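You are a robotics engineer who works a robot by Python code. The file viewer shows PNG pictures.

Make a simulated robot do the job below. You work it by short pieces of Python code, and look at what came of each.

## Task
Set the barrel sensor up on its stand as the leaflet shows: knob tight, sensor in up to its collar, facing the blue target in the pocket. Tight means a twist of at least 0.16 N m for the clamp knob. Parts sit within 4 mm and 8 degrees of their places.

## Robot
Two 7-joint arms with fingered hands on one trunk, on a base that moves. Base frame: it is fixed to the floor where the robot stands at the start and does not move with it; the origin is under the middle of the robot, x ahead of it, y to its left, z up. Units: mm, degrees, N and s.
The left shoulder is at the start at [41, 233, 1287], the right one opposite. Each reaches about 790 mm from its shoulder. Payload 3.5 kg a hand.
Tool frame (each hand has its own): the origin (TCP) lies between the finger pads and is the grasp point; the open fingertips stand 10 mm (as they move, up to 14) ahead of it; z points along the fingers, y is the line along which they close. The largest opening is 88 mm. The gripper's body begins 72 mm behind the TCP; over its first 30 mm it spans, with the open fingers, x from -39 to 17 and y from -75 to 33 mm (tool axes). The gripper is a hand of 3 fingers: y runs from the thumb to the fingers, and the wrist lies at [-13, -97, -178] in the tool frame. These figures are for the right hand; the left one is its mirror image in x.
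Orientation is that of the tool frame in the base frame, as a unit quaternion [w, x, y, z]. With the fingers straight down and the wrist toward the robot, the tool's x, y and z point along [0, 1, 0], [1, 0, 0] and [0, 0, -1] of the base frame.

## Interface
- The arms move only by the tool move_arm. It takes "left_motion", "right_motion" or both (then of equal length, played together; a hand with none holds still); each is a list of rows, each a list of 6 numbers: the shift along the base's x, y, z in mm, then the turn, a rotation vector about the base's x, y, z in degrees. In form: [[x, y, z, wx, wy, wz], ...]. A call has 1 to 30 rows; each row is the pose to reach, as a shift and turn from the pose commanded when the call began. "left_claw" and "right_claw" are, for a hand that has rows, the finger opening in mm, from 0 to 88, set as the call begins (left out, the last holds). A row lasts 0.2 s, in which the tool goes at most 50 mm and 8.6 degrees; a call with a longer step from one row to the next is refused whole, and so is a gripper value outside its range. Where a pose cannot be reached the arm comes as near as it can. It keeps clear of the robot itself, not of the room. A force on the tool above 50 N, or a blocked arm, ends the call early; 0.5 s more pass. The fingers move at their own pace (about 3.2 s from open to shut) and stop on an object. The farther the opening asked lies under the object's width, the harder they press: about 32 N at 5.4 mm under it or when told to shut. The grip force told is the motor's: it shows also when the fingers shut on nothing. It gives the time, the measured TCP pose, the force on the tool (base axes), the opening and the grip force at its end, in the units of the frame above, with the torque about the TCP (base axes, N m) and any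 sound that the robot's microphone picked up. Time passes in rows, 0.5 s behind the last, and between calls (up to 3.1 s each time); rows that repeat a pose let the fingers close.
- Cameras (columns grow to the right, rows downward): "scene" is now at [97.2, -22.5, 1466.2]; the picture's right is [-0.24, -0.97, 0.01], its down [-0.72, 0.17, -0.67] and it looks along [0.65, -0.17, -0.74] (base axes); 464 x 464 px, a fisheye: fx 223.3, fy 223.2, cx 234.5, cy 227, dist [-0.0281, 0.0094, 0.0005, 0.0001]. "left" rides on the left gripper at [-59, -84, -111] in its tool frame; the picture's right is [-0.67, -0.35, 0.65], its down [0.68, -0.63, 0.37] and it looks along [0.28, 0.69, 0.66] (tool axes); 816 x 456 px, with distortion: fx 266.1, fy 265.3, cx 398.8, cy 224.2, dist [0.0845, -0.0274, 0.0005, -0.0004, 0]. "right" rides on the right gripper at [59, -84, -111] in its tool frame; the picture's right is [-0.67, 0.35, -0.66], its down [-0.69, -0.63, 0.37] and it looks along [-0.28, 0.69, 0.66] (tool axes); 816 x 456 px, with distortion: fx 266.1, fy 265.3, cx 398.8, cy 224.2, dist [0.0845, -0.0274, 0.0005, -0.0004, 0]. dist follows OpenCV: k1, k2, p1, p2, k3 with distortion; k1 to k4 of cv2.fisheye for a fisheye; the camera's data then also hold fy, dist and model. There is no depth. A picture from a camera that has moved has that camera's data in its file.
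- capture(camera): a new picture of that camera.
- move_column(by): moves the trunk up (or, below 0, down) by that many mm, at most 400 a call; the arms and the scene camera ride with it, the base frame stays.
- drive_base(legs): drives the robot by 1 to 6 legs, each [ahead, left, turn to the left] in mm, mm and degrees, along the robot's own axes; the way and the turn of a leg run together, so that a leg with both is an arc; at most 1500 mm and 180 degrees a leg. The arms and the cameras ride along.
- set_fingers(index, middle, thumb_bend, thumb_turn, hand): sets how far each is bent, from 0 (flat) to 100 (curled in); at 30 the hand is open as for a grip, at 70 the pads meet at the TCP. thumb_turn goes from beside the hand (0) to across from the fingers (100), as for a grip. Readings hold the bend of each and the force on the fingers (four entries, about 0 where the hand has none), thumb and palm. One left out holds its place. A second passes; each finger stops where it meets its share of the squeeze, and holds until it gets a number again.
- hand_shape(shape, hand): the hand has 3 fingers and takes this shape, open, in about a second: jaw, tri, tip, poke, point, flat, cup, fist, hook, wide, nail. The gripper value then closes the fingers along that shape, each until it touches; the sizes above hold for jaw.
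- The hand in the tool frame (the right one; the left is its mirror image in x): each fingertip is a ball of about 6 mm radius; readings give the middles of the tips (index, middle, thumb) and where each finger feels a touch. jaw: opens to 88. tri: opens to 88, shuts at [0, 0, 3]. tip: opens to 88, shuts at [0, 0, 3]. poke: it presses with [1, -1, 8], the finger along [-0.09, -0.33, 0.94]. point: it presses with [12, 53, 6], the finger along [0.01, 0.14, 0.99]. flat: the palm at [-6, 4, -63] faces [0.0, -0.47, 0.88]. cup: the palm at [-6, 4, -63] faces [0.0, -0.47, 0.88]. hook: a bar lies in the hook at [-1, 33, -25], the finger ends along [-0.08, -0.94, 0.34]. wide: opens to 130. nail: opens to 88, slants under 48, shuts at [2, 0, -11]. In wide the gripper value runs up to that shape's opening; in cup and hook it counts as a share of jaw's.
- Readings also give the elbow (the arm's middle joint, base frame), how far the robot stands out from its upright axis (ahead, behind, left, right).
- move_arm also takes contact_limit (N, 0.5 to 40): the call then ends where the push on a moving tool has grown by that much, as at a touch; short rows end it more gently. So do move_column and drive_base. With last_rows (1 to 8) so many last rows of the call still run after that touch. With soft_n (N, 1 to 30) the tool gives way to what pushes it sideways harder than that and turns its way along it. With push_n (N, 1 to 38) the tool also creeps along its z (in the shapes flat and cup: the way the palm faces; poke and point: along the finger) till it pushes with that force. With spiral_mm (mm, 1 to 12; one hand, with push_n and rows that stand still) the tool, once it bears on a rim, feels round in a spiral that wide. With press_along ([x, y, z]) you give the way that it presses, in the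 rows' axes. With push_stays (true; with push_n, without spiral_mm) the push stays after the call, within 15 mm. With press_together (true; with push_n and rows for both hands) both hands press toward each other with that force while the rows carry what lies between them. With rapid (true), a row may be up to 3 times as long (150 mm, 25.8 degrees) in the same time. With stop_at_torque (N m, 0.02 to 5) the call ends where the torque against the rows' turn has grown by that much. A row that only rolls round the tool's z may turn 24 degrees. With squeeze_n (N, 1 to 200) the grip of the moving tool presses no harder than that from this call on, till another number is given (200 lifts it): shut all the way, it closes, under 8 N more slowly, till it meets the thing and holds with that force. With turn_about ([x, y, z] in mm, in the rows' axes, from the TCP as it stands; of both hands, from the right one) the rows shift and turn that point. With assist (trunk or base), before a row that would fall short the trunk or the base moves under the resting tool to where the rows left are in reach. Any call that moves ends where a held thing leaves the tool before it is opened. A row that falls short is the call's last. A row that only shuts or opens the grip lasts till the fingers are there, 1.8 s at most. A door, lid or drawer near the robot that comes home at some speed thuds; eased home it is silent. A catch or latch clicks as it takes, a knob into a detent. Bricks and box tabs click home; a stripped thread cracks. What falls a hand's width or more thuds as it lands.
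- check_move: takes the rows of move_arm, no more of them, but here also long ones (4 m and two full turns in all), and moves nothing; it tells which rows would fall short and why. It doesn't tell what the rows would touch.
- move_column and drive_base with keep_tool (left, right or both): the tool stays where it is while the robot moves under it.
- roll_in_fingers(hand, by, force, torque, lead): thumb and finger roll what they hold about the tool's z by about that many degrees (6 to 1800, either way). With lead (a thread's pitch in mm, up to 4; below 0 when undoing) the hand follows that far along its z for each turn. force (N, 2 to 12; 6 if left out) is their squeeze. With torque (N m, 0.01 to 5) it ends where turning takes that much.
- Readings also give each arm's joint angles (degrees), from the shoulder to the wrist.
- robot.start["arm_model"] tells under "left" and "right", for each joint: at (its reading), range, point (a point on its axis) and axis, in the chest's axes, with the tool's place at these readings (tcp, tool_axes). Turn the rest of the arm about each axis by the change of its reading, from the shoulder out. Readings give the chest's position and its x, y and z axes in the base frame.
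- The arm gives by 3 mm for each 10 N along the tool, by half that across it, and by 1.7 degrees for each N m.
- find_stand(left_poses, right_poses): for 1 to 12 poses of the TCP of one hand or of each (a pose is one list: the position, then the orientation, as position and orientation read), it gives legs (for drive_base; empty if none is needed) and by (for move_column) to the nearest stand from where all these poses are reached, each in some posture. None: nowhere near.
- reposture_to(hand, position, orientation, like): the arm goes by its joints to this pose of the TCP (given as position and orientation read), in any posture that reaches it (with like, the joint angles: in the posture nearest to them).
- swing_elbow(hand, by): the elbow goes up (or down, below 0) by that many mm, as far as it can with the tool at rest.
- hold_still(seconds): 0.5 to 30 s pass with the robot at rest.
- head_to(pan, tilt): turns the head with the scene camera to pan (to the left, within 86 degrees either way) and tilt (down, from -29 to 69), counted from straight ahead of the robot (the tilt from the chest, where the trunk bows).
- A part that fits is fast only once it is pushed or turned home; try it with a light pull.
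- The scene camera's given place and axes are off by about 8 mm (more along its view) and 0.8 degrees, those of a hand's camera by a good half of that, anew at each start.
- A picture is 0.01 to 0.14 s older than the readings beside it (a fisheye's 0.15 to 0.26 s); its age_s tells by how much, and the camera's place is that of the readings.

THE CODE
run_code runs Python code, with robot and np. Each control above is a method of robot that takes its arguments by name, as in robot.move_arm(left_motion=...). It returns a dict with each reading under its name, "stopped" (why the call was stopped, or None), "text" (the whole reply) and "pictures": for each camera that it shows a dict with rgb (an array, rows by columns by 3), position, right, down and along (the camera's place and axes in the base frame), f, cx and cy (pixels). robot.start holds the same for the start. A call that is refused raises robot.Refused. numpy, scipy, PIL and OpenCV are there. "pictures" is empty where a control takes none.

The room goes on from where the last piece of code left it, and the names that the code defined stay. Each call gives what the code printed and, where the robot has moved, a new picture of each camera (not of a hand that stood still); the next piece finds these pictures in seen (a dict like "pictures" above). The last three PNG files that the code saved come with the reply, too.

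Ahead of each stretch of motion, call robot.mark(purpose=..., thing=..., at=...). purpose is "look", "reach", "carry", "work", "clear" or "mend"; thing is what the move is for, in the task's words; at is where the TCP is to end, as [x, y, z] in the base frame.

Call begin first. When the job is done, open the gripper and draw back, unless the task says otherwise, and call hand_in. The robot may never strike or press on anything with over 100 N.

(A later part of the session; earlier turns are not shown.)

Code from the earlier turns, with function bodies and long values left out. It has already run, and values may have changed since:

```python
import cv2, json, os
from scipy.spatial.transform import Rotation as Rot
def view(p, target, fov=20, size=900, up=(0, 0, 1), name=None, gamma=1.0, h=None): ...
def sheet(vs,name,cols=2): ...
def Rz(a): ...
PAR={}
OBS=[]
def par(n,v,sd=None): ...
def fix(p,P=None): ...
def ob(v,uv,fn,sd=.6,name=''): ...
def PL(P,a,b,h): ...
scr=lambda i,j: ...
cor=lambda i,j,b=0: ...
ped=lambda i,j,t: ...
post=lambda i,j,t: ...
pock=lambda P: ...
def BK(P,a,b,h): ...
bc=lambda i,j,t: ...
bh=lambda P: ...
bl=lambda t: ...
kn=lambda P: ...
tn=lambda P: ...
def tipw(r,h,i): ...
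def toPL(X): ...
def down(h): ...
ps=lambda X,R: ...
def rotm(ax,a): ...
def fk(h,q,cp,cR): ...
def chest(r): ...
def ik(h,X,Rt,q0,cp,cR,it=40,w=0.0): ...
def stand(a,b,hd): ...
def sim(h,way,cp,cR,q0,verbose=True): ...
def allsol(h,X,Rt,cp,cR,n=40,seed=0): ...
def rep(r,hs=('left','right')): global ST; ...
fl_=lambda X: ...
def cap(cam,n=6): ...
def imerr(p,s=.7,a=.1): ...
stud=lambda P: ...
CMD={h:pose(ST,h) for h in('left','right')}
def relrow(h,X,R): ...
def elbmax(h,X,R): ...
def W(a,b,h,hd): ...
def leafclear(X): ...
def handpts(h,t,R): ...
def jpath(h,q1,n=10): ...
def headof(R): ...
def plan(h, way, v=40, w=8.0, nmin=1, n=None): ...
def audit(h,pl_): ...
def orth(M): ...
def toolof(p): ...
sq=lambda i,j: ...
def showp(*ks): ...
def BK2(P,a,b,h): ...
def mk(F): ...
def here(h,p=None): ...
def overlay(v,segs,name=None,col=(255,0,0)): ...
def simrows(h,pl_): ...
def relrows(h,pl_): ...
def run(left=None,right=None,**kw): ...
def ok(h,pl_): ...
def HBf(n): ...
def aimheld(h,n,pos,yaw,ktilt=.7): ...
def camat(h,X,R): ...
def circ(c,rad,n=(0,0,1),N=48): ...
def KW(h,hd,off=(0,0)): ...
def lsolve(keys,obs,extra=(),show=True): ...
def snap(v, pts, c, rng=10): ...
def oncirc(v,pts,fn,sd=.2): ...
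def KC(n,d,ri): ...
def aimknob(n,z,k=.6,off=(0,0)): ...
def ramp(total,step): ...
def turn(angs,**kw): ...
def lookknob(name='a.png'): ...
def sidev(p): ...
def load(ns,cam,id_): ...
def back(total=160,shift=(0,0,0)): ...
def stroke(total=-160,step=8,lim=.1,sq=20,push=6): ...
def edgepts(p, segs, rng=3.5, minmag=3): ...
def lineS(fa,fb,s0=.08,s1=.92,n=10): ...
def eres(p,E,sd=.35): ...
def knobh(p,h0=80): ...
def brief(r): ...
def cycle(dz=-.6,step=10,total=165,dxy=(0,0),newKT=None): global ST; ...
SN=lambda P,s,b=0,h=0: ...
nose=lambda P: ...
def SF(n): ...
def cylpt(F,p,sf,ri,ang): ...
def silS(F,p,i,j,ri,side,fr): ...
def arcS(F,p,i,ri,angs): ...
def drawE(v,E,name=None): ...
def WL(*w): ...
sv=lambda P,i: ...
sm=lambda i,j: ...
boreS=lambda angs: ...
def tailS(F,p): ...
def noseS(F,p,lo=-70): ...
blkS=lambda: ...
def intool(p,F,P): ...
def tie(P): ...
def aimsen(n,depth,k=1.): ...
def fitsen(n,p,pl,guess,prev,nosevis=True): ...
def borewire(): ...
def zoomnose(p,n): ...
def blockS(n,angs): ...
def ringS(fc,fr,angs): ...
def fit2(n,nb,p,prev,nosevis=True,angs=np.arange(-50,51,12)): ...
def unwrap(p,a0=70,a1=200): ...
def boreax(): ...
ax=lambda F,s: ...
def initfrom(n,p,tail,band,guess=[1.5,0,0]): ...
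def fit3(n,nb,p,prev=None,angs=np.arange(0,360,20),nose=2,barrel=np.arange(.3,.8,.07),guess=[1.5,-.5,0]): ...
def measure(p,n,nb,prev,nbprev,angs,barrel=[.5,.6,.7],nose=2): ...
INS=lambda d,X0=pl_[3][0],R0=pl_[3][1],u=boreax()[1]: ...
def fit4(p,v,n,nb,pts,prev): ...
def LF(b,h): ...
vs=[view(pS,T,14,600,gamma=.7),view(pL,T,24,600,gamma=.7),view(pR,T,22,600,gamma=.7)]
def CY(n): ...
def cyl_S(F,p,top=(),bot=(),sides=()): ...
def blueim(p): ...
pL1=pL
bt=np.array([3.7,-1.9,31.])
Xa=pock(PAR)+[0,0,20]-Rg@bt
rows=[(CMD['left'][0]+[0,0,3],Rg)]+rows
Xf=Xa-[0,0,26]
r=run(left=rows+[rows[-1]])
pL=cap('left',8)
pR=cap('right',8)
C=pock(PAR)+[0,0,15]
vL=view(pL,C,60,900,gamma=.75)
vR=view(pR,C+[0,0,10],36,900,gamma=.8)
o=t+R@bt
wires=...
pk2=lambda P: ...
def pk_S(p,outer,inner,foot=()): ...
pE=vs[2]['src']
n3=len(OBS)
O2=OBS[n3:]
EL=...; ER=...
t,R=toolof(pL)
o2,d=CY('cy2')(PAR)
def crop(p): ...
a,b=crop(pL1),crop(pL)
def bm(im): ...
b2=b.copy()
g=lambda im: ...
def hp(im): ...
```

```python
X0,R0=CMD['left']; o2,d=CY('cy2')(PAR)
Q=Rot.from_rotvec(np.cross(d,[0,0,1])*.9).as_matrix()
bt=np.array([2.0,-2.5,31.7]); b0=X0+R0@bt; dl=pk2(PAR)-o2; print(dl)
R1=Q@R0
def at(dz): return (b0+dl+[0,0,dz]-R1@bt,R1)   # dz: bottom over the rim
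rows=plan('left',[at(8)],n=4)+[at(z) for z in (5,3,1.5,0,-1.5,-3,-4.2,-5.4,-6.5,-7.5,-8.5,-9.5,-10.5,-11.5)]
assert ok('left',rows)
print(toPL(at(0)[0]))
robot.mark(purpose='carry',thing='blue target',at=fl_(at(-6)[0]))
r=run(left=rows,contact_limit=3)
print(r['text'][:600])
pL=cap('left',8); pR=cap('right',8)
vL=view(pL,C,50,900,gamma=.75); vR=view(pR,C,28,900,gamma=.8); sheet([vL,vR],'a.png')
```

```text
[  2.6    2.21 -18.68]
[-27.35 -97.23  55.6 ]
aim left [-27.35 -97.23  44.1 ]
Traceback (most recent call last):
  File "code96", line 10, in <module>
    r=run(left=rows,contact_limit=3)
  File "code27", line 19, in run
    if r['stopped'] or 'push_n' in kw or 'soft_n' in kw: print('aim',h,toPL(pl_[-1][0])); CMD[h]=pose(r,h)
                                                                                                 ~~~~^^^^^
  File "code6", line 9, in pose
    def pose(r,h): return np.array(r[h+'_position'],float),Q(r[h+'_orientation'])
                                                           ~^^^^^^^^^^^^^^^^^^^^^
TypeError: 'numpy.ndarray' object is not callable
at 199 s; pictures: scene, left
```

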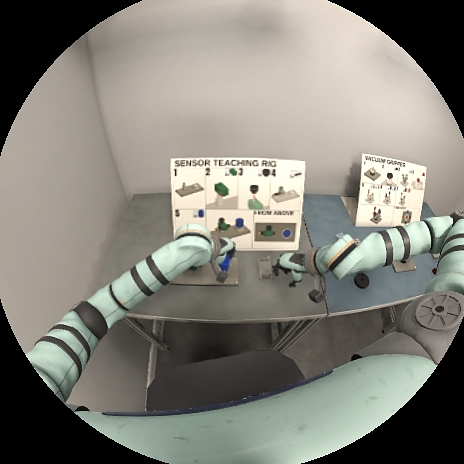

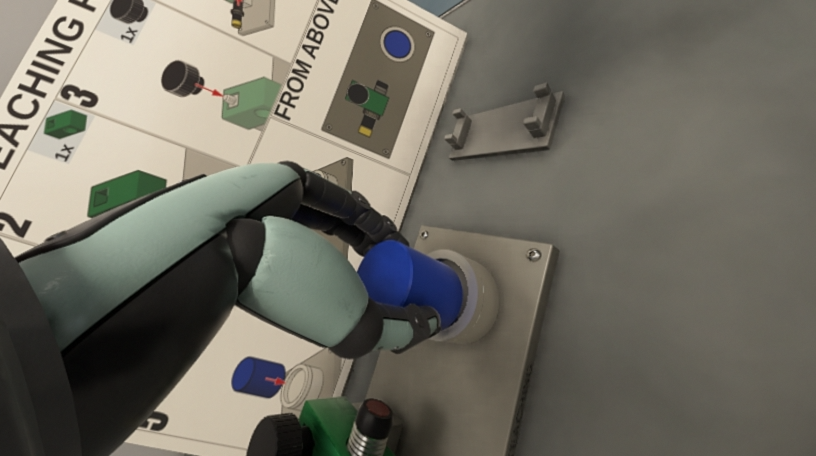

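```python
def Q(q): return Rot.from_quat([q[1],q[2],q[3],q[0]]).as_matrix()
r=robot.capture(camera='left'); print(r['text'][:1500]); print(list(r.keys()))
pL=cap('left',8); pR=cap('right',8)
vL=view(pL,C,50,900,gamma=.75); vR=view(pR,C,28,900,gamma=.8); sheet([vL,vR],'a.png')
print(toPL(toolof(pL)[0]))
```

```text
taken
['stopped', 'text', 'taken', 'pictures']
im80 left [ 512.9 -202.8 1032.7] [0. 0. 0.]
im81 right [ 385.7 -339.6 1071.6] [0. 0. 0.]
[-26.64 -96.74  54.34]
at 199 s; pictures: a.png
```

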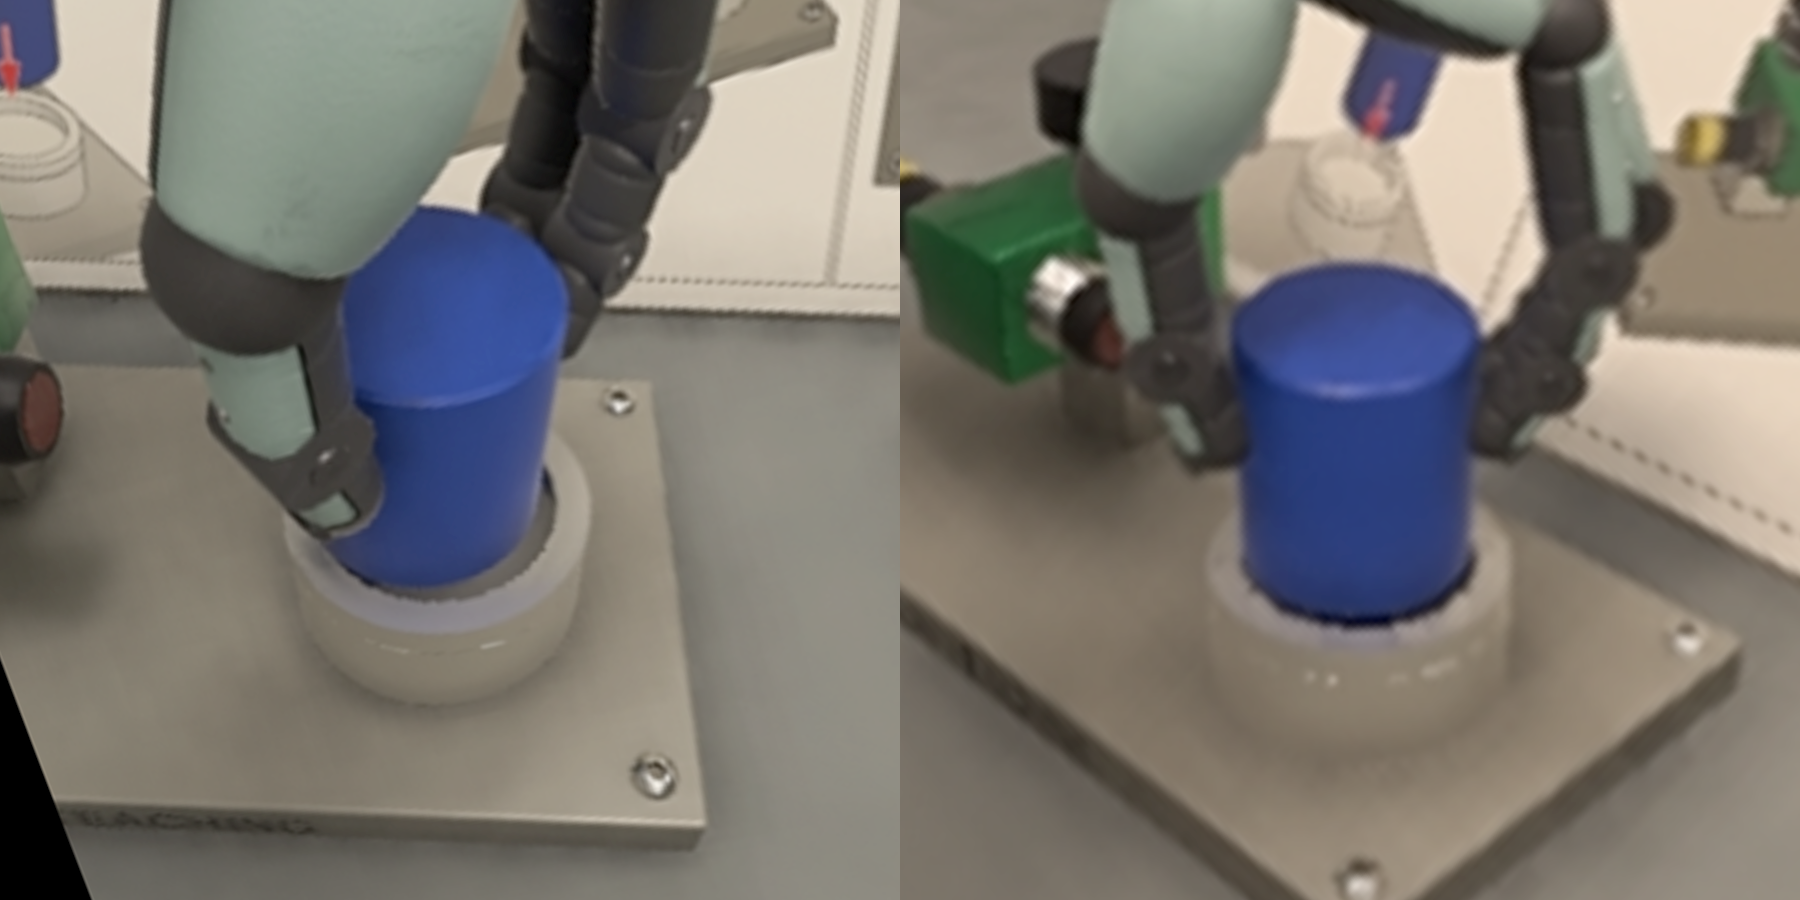

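```python
def fitcy(n,prev,pts,gL=np.arange(-100,111,10)):
    global EL,ER
    for p in (pL,pR): imerr(p,1.0,.15)
    PAR[pR['id']]=PAR['im79'].copy()
    par(n,prev,[4,4,4,5,5])
    n3=len(OBS)
    ob(vL,pts[0],scr(0,3),.5); ob(vL,pts[1],scr(1,3),.5); ob(vR,(pts[2][0]-900,pts[2][1]),scr(1,3),.5); ob(vR,(pts[3][0]-900,pts[3][1]),scr(0,3),.5)
    O2=OBS[n3:]; del OBS[n3:]
    lsolve([pL['id']],O2,[],False)
    for rng in (3,2,1.5,1.2):
        EL=edgepts(pL,cyl_S(CY(n),pL,np.r_[np.arange(90,185,8)],np.arange(-25,71,10),[('r',np.linspace(.25,.7,8))])+pk_S(pL,np.arange(-80,121,10),np.arange(-20,101,10),np.arange(-50,51,10)),rng,1.5)
        ER=edgepts(pR,cyl_S(CY(n),pR,np.arange(110,251,10),(),[('r',np.linspace(.15,.4,4)),('l',np.linspace(.1,.35,4))])+pk_S(pR,np.r_[np.arange(-115,-60,10),np.arange(60,116,10)],np.arange(-40,71,10)),rng,1.5)
        lsolve([n,pL['id'],pR['id']],O2,[eres(pL,EL),eres(pR,ER)],rng==1.2)
    o,d=CY(n)(PAR); w=[circ(o+d*PAR['cy'][1],PAR['cy'][0]-.3,d),circ(o,PAR['cy'][0]-.3,d)]
    v1,v2=view(pL,C+[0,0,5],32,800,gamma=.8),view(pR,C,20,800,gamma=.8)
    sheet([drawE(v1,EL),drawE(v2,ER),overlay(v1,w),overlay(v2,w)],'a.png')
    print('offset',PAR[n][:3]-PAR['pk2'])
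    t,R=toolof(pL); print('bottom in tool',R.T@(o-t-PAR[pL['id']][:3]),R.T@d)
fitcy('cy3',[-25.5,-93.5,23.5,-1.5,-1.5],[(618,401),(654,776),(1360,880),(1687,636)])
```

```text
cost 27.1 n 147
  cy3 [-25.49 -92.26  23.96  -0.42  -2.32] +- [0.2  0.14 0.21 0.73 0.33]
  im80 [ 0.18 -0.55  0.72 -0.02  0.24 -0.  ] +- [0.4  0.36 0.33 0.13 0.16 0.13]
  im81 [-0.51 -0.17 -0.07  0.03  0.07  0.01] +- [0.65 0.62 0.66 0.13 0.12 0.12]
offset [1.18 2.75 0.12]
bottom in tool [ 2.86 -2.57 31.27] [ 0.01  0.03 -1.  ]
at 199 s; pictures: a.png
```

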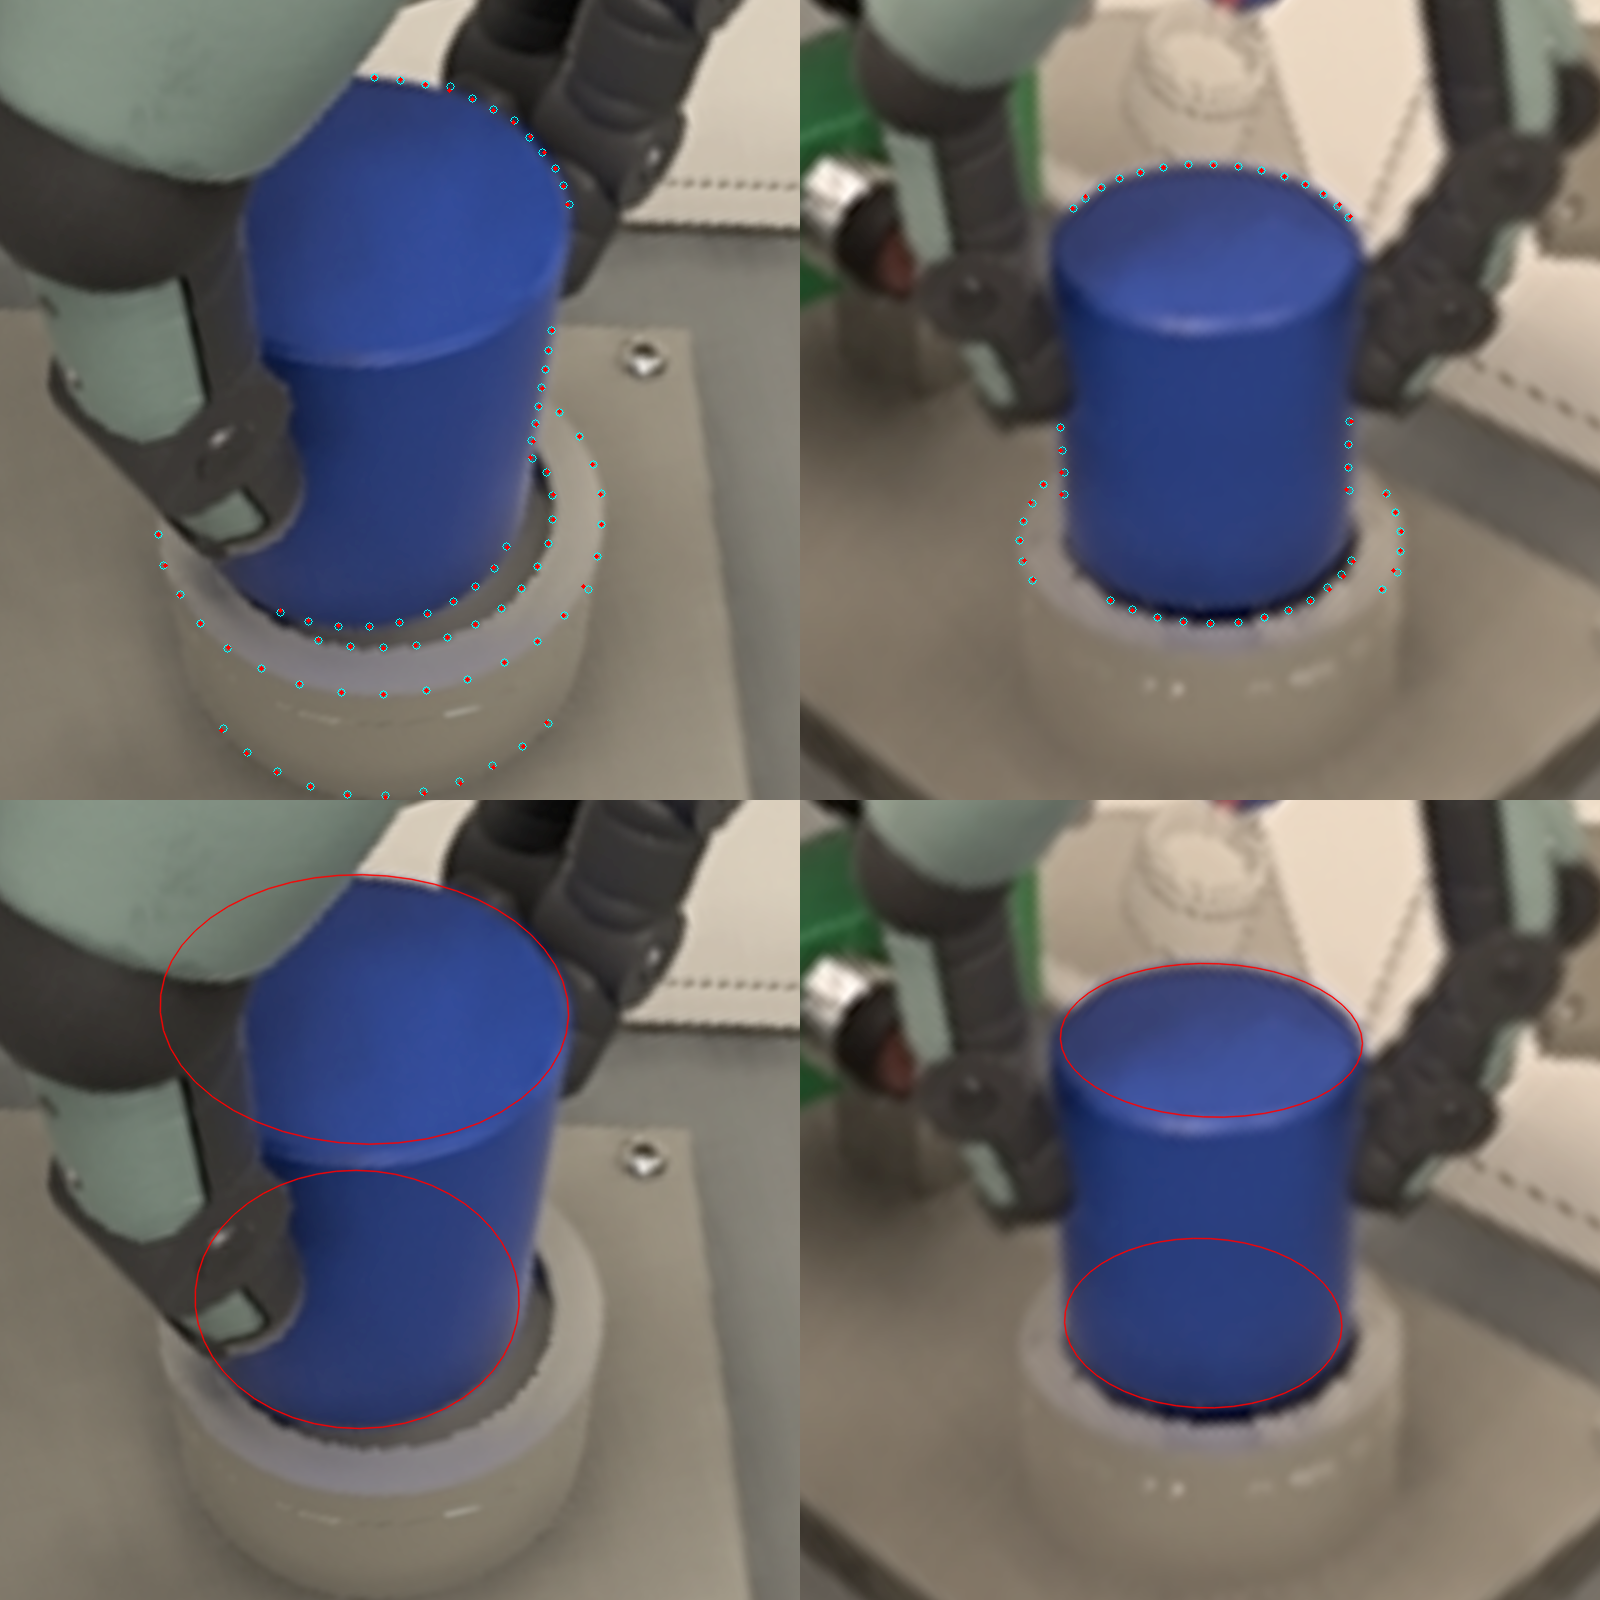

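```python
CMD['left']=toolof(pL); X0,R0=CMD['left']; o3,d=CY('cy3')(PAR)
d=Rz(PAR['pl'][2])@np.array([np.tan(np.radians(-1.3)),np.tan(np.radians(-1.8)),1])
R1=Rot.from_rotvec(np.cross(d,[0,0,1])).as_matrix()@R0
bt=np.array([2.9,-2.6,31.3]); b0=X0+R0@bt; dl=pk2(PAR)-o3; dl[2]=0; print(dl)
rows=[(X0+[0,0,1.5],R0),at(2),at(2),at(2)]
robot.mark(purpose='carry',thing='blue target',at=fl_(at(-6)[0]))
r=run(left=rows)
pL=cap('left',8); pR=cap('right',8)
vL=view(pL,C,50,900,gamma=.75); vR=view(pR,C,28,900,gamma=.8); sheet([vL,vR],'a.png')
print(toPL(toolof(pL)[0]),toPL(rows[-1][0]))
```

```text
[-2.06 -2.17  0.  ]
miss left [ 0.83 -1.09  1.96] [-0.06 -0.03 -0.07]
t 199.7 stopped None
  * left_mean force [-0.16, -0.06, -0.57]
  * left_touch [[-4.0, 16.2, 2.4], [9.2, 16.6, 2.9], [-0.1, -22.7, 2.9]]
  * right_mean force [-0.01, -0.29, 0.16]
  * left joints allow a turn about the tool's z of [100.0, -60.0]
left [ 614.1 -239.3  930. ] PL [-25.96 -99.24  58.45] hd -35.40 z [ 1.01 -0.17] F [-0.6, 0.4, -0.4] T [0.03, 0.03, 0.02] open 31.5 14.0
   q [46.1, 13.3, -52.5, 92.0, 53.5, -80.0, 42.7] elb [-286.  186.  188.] tips [[-5.1, 19.0, 2.9], [9.7, 20.9, 3.7], [-1.0, -26.0, 3.1]] ff [6.7, 6.1, 0.0, 0.2, 13.2, 0.0]
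im82 left [ 516.  -202.9 1038.8] [0. 0. 0.]
im83 right [ 385.7 -339.6 1071.7] [0. 0. 0.]
[-25.72 -99.3   58.41] [-27.12 -98.5   56.49]
at 200 s; pictures: scene, a.png
```

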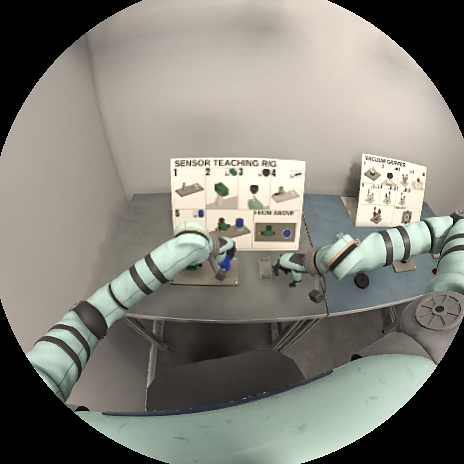

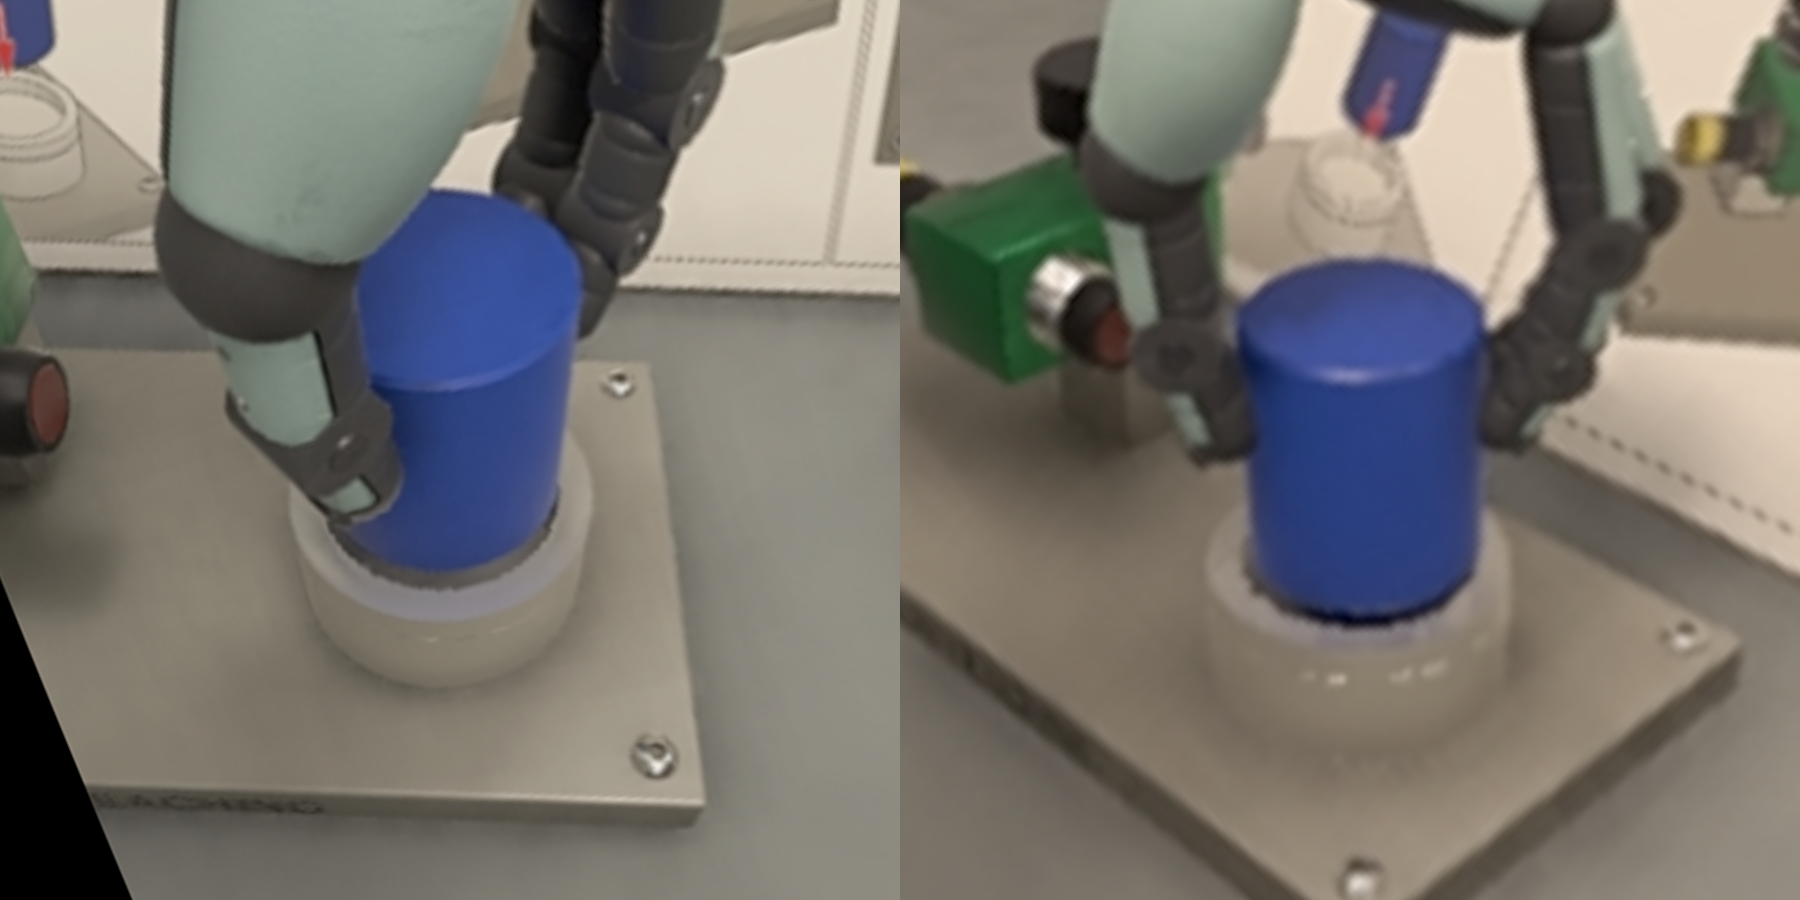

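```python
fitcy('cy4',[-26.5,-95.5,26,0,0],[(618,383),(654,755),(1360,880),(1685,635)])
```

```text
cost 23.5 n 142
  cy4 [-26.08 -95.33  25.82   1.11   0.33] +- [0.2  0.14 0.22 0.77 0.35]
  im82 [-0.16  0.42 -0.98  0.02  0.3   0.01] +- [0.42 0.37 0.33 0.12 0.16 0.13]
  im83 [-0.66 -0.26  0.07  0.02  0.08 -0.01] +- [0.67 0.62 0.66 0.13 0.13 0.13]
offset [ 0.59 -0.32  1.99]
bottom in tool [ 2.42 -2.6  31.61] [ 0.03  0.03 -1.  ]
at 200 s; pictures: a.png
```

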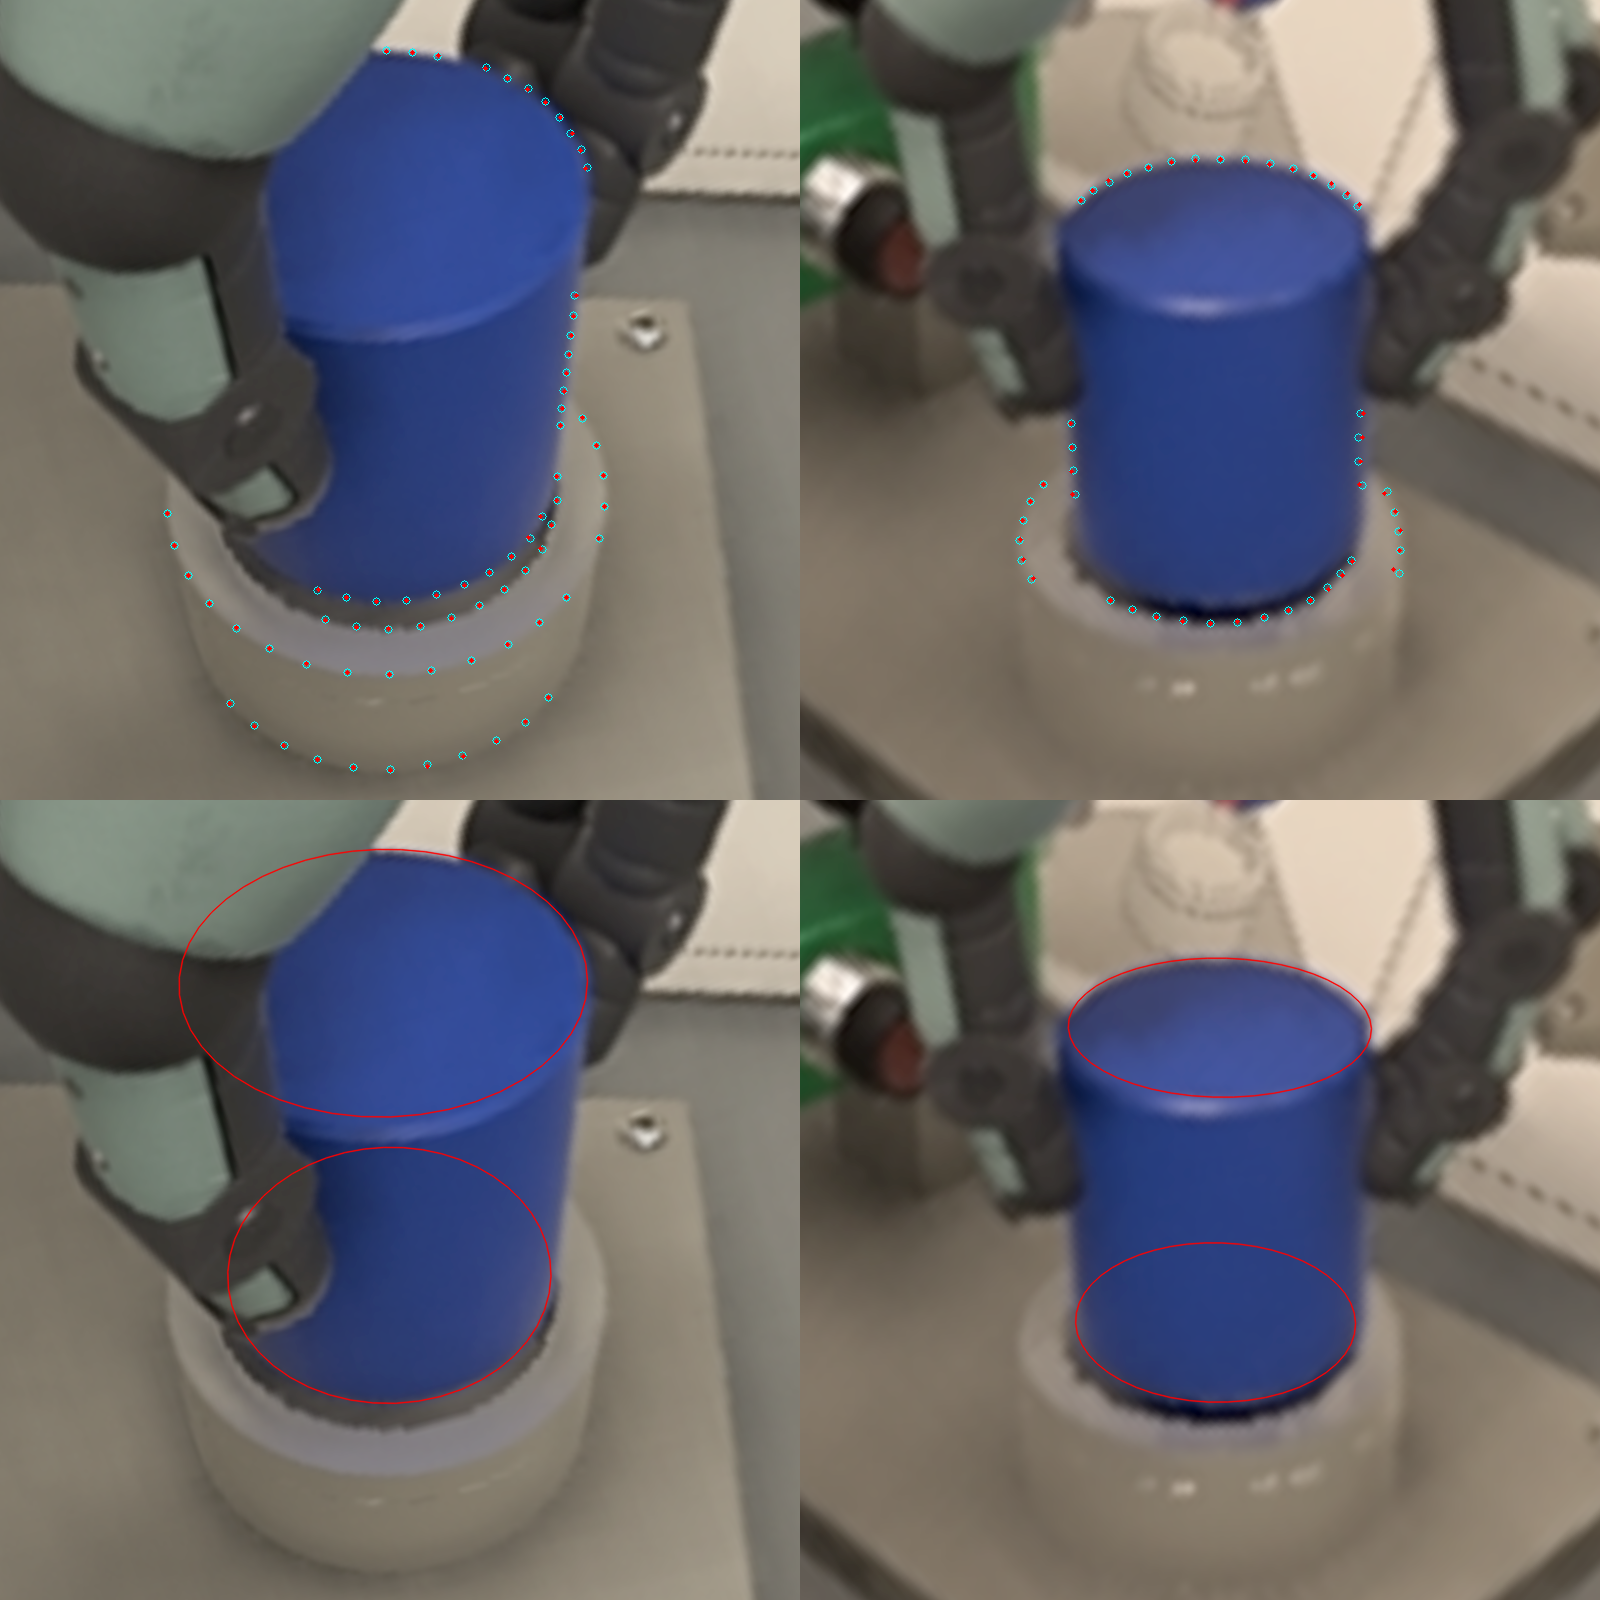

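```python
X0,R0=CMD['left']; sh=PL(PAR,-.6,.15,0)-PL(PAR,0,0,0)
rows=[(X0+sh+[0,0,-z],R0) for z in np.arange(.6,14,1.1)]
r=run(left=rows,contact_limit=4)
pL=cap('left',8); pR=cap('right',8)
vL=view(pL,C,50,900,gamma=.75); vR=view(pR,C,28,900,gamma=.8); sheet([vL,vR],'a.png')
print(toPL(toolof(pL)[0]))
```

```text
aim left [-27.72 -98.35  42.69]
t 201.6 stopped stopped in row 7 (left hand): the force on the tool changed by as much as was asked; the commanded pose now lies on the row's line, as far along as the tool got
  * left_touch [[-4.2, 15.3, 3.7], [8.8, 16.4, 3.2], [-0.1, -21.0, 1.8]]
  * left joints allow a turn about the tool's z of [100.0, -60.0]
  * stopped in row 7 (left hand) the force on the tool changed by as much as was asked; the commanded pose now lies on the row's line, as far along as the tool got
left [ 614.2 -238.5  926.8] PL [-26.14 -98.45  55.25] hd -35.40 z [ 1.12 -0.13] F [-1.0, 0.1, -0.4] T [0.0, 0.05, 0.01] open 31.6 14.0
   q [45.9, 13.3, -52.7, 91.8, 53.2, -79.7, 42.6] elb [-281.  188.  190.] tips [[-5.1, 19.0, 2.9], [9.1, 19.9, 2.9], [-1.0, -26.0, 3.1]] ff [7.4, 5.6, 0.0, 0.0, 13.5, 0.1]
im84 left [ 515. -202. 1035.] [0. 0. 0.]
im85 right [ 385.7 -339.7 1071.6] [0. 0. 0.]
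[-26.93 -98.84  54.64]
at 202 s; pictures: scene, a.png
```

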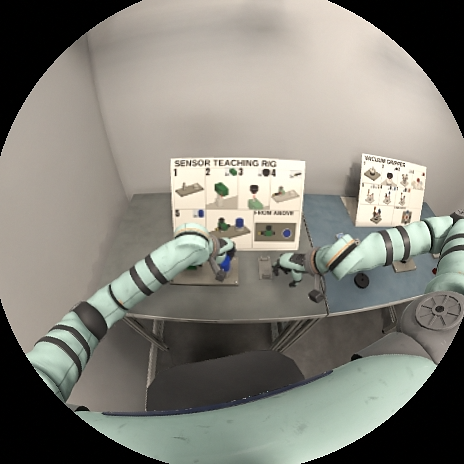

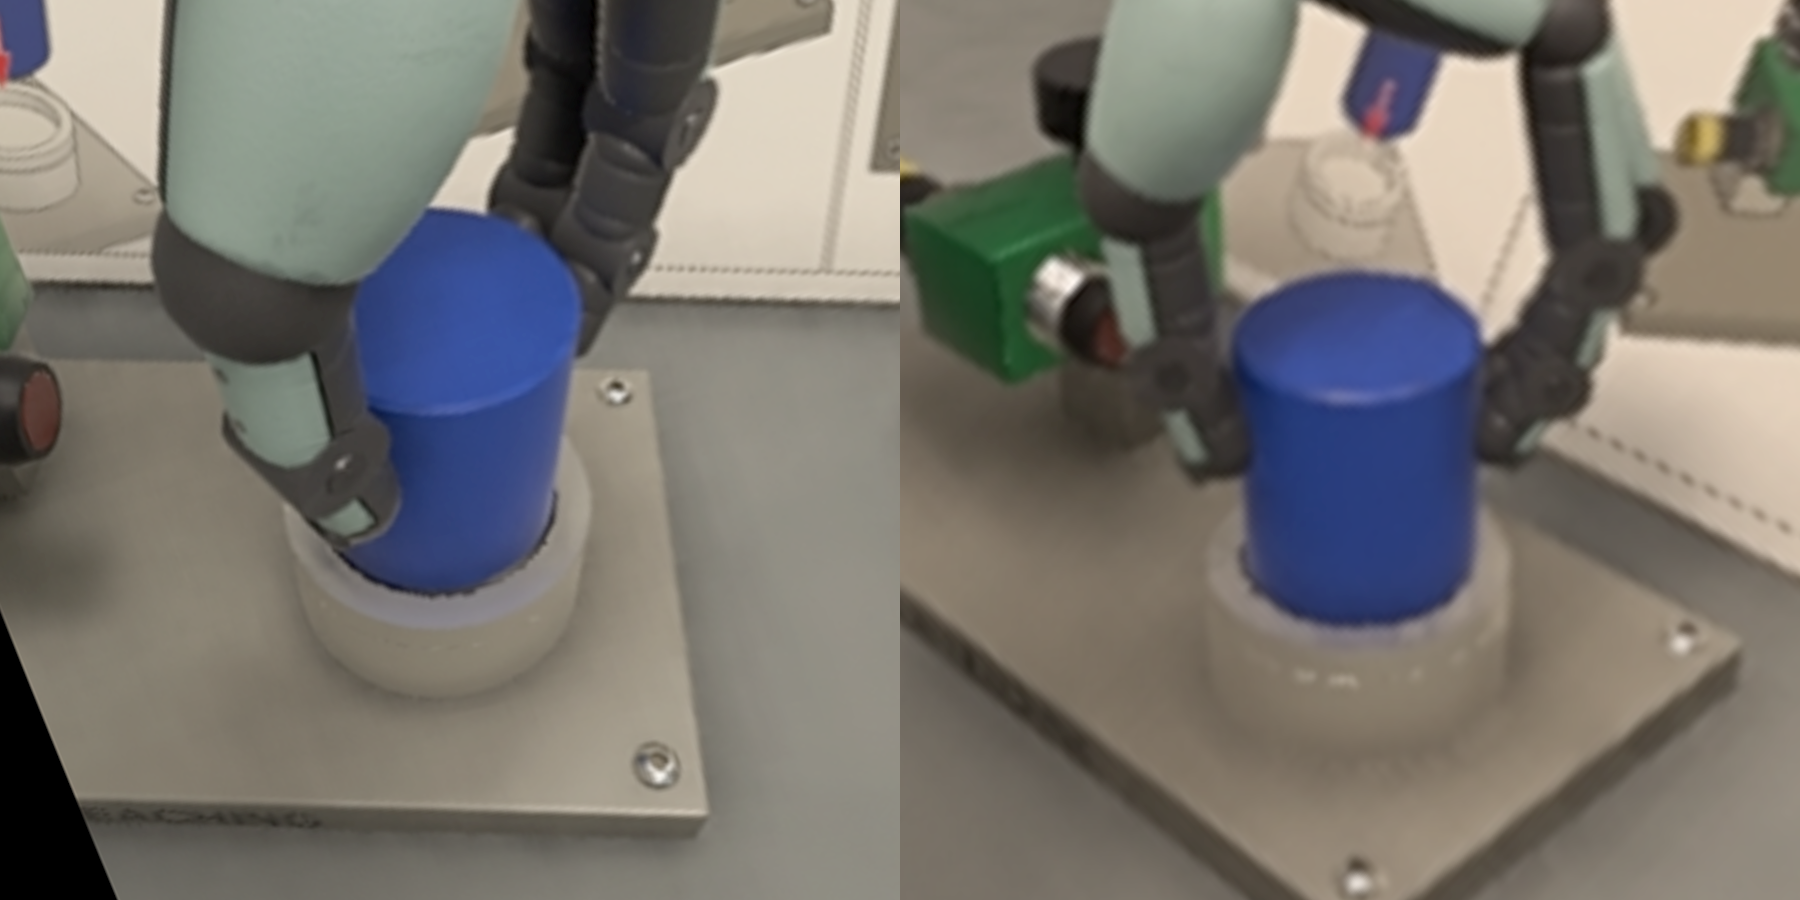

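```python
v1,v2=view(pL,C+[0,0,8],30,900,gamma=.8),view(pR,C+[0,0,3],18,900,gamma=.8)
sheet([v1,v2],'b.png')
pS=cap('scene',8); view(pS,C,14,700,gamma=.8,name='c.png')
fitcy('cy5',[-26,-94.5,23,-1.5,-1.5],[(615,391),(657,765),(1357,879),(1683,636)])
```

```text
im86 scene [ 279.5 -137.8 1465.7] [0. 0. 0.]
cost 22.2 n 136
  cy5 [-26.01 -94.86  23.37  -1.04  -0.83] +- [0.27 0.16 0.22 0.81 0.38]
  im84 [ 0.04 -0.11 -0.03  0.01  0.26 -0.03] +- [0.42 0.36 0.32 0.12 0.16 0.13]
  im85 [-0.64 -0.39 -0.02  0.02  0.06 -0.  ] +- [0.66 0.63 0.65 0.13 0.12 0.13]
offset [ 0.66  0.15 -0.46]
bottom in tool [ 3.32 -2.13 31.26] [-0.01  0.01 -1.  ]
at 202 s; pictures: b.png, c.png, a.png
```

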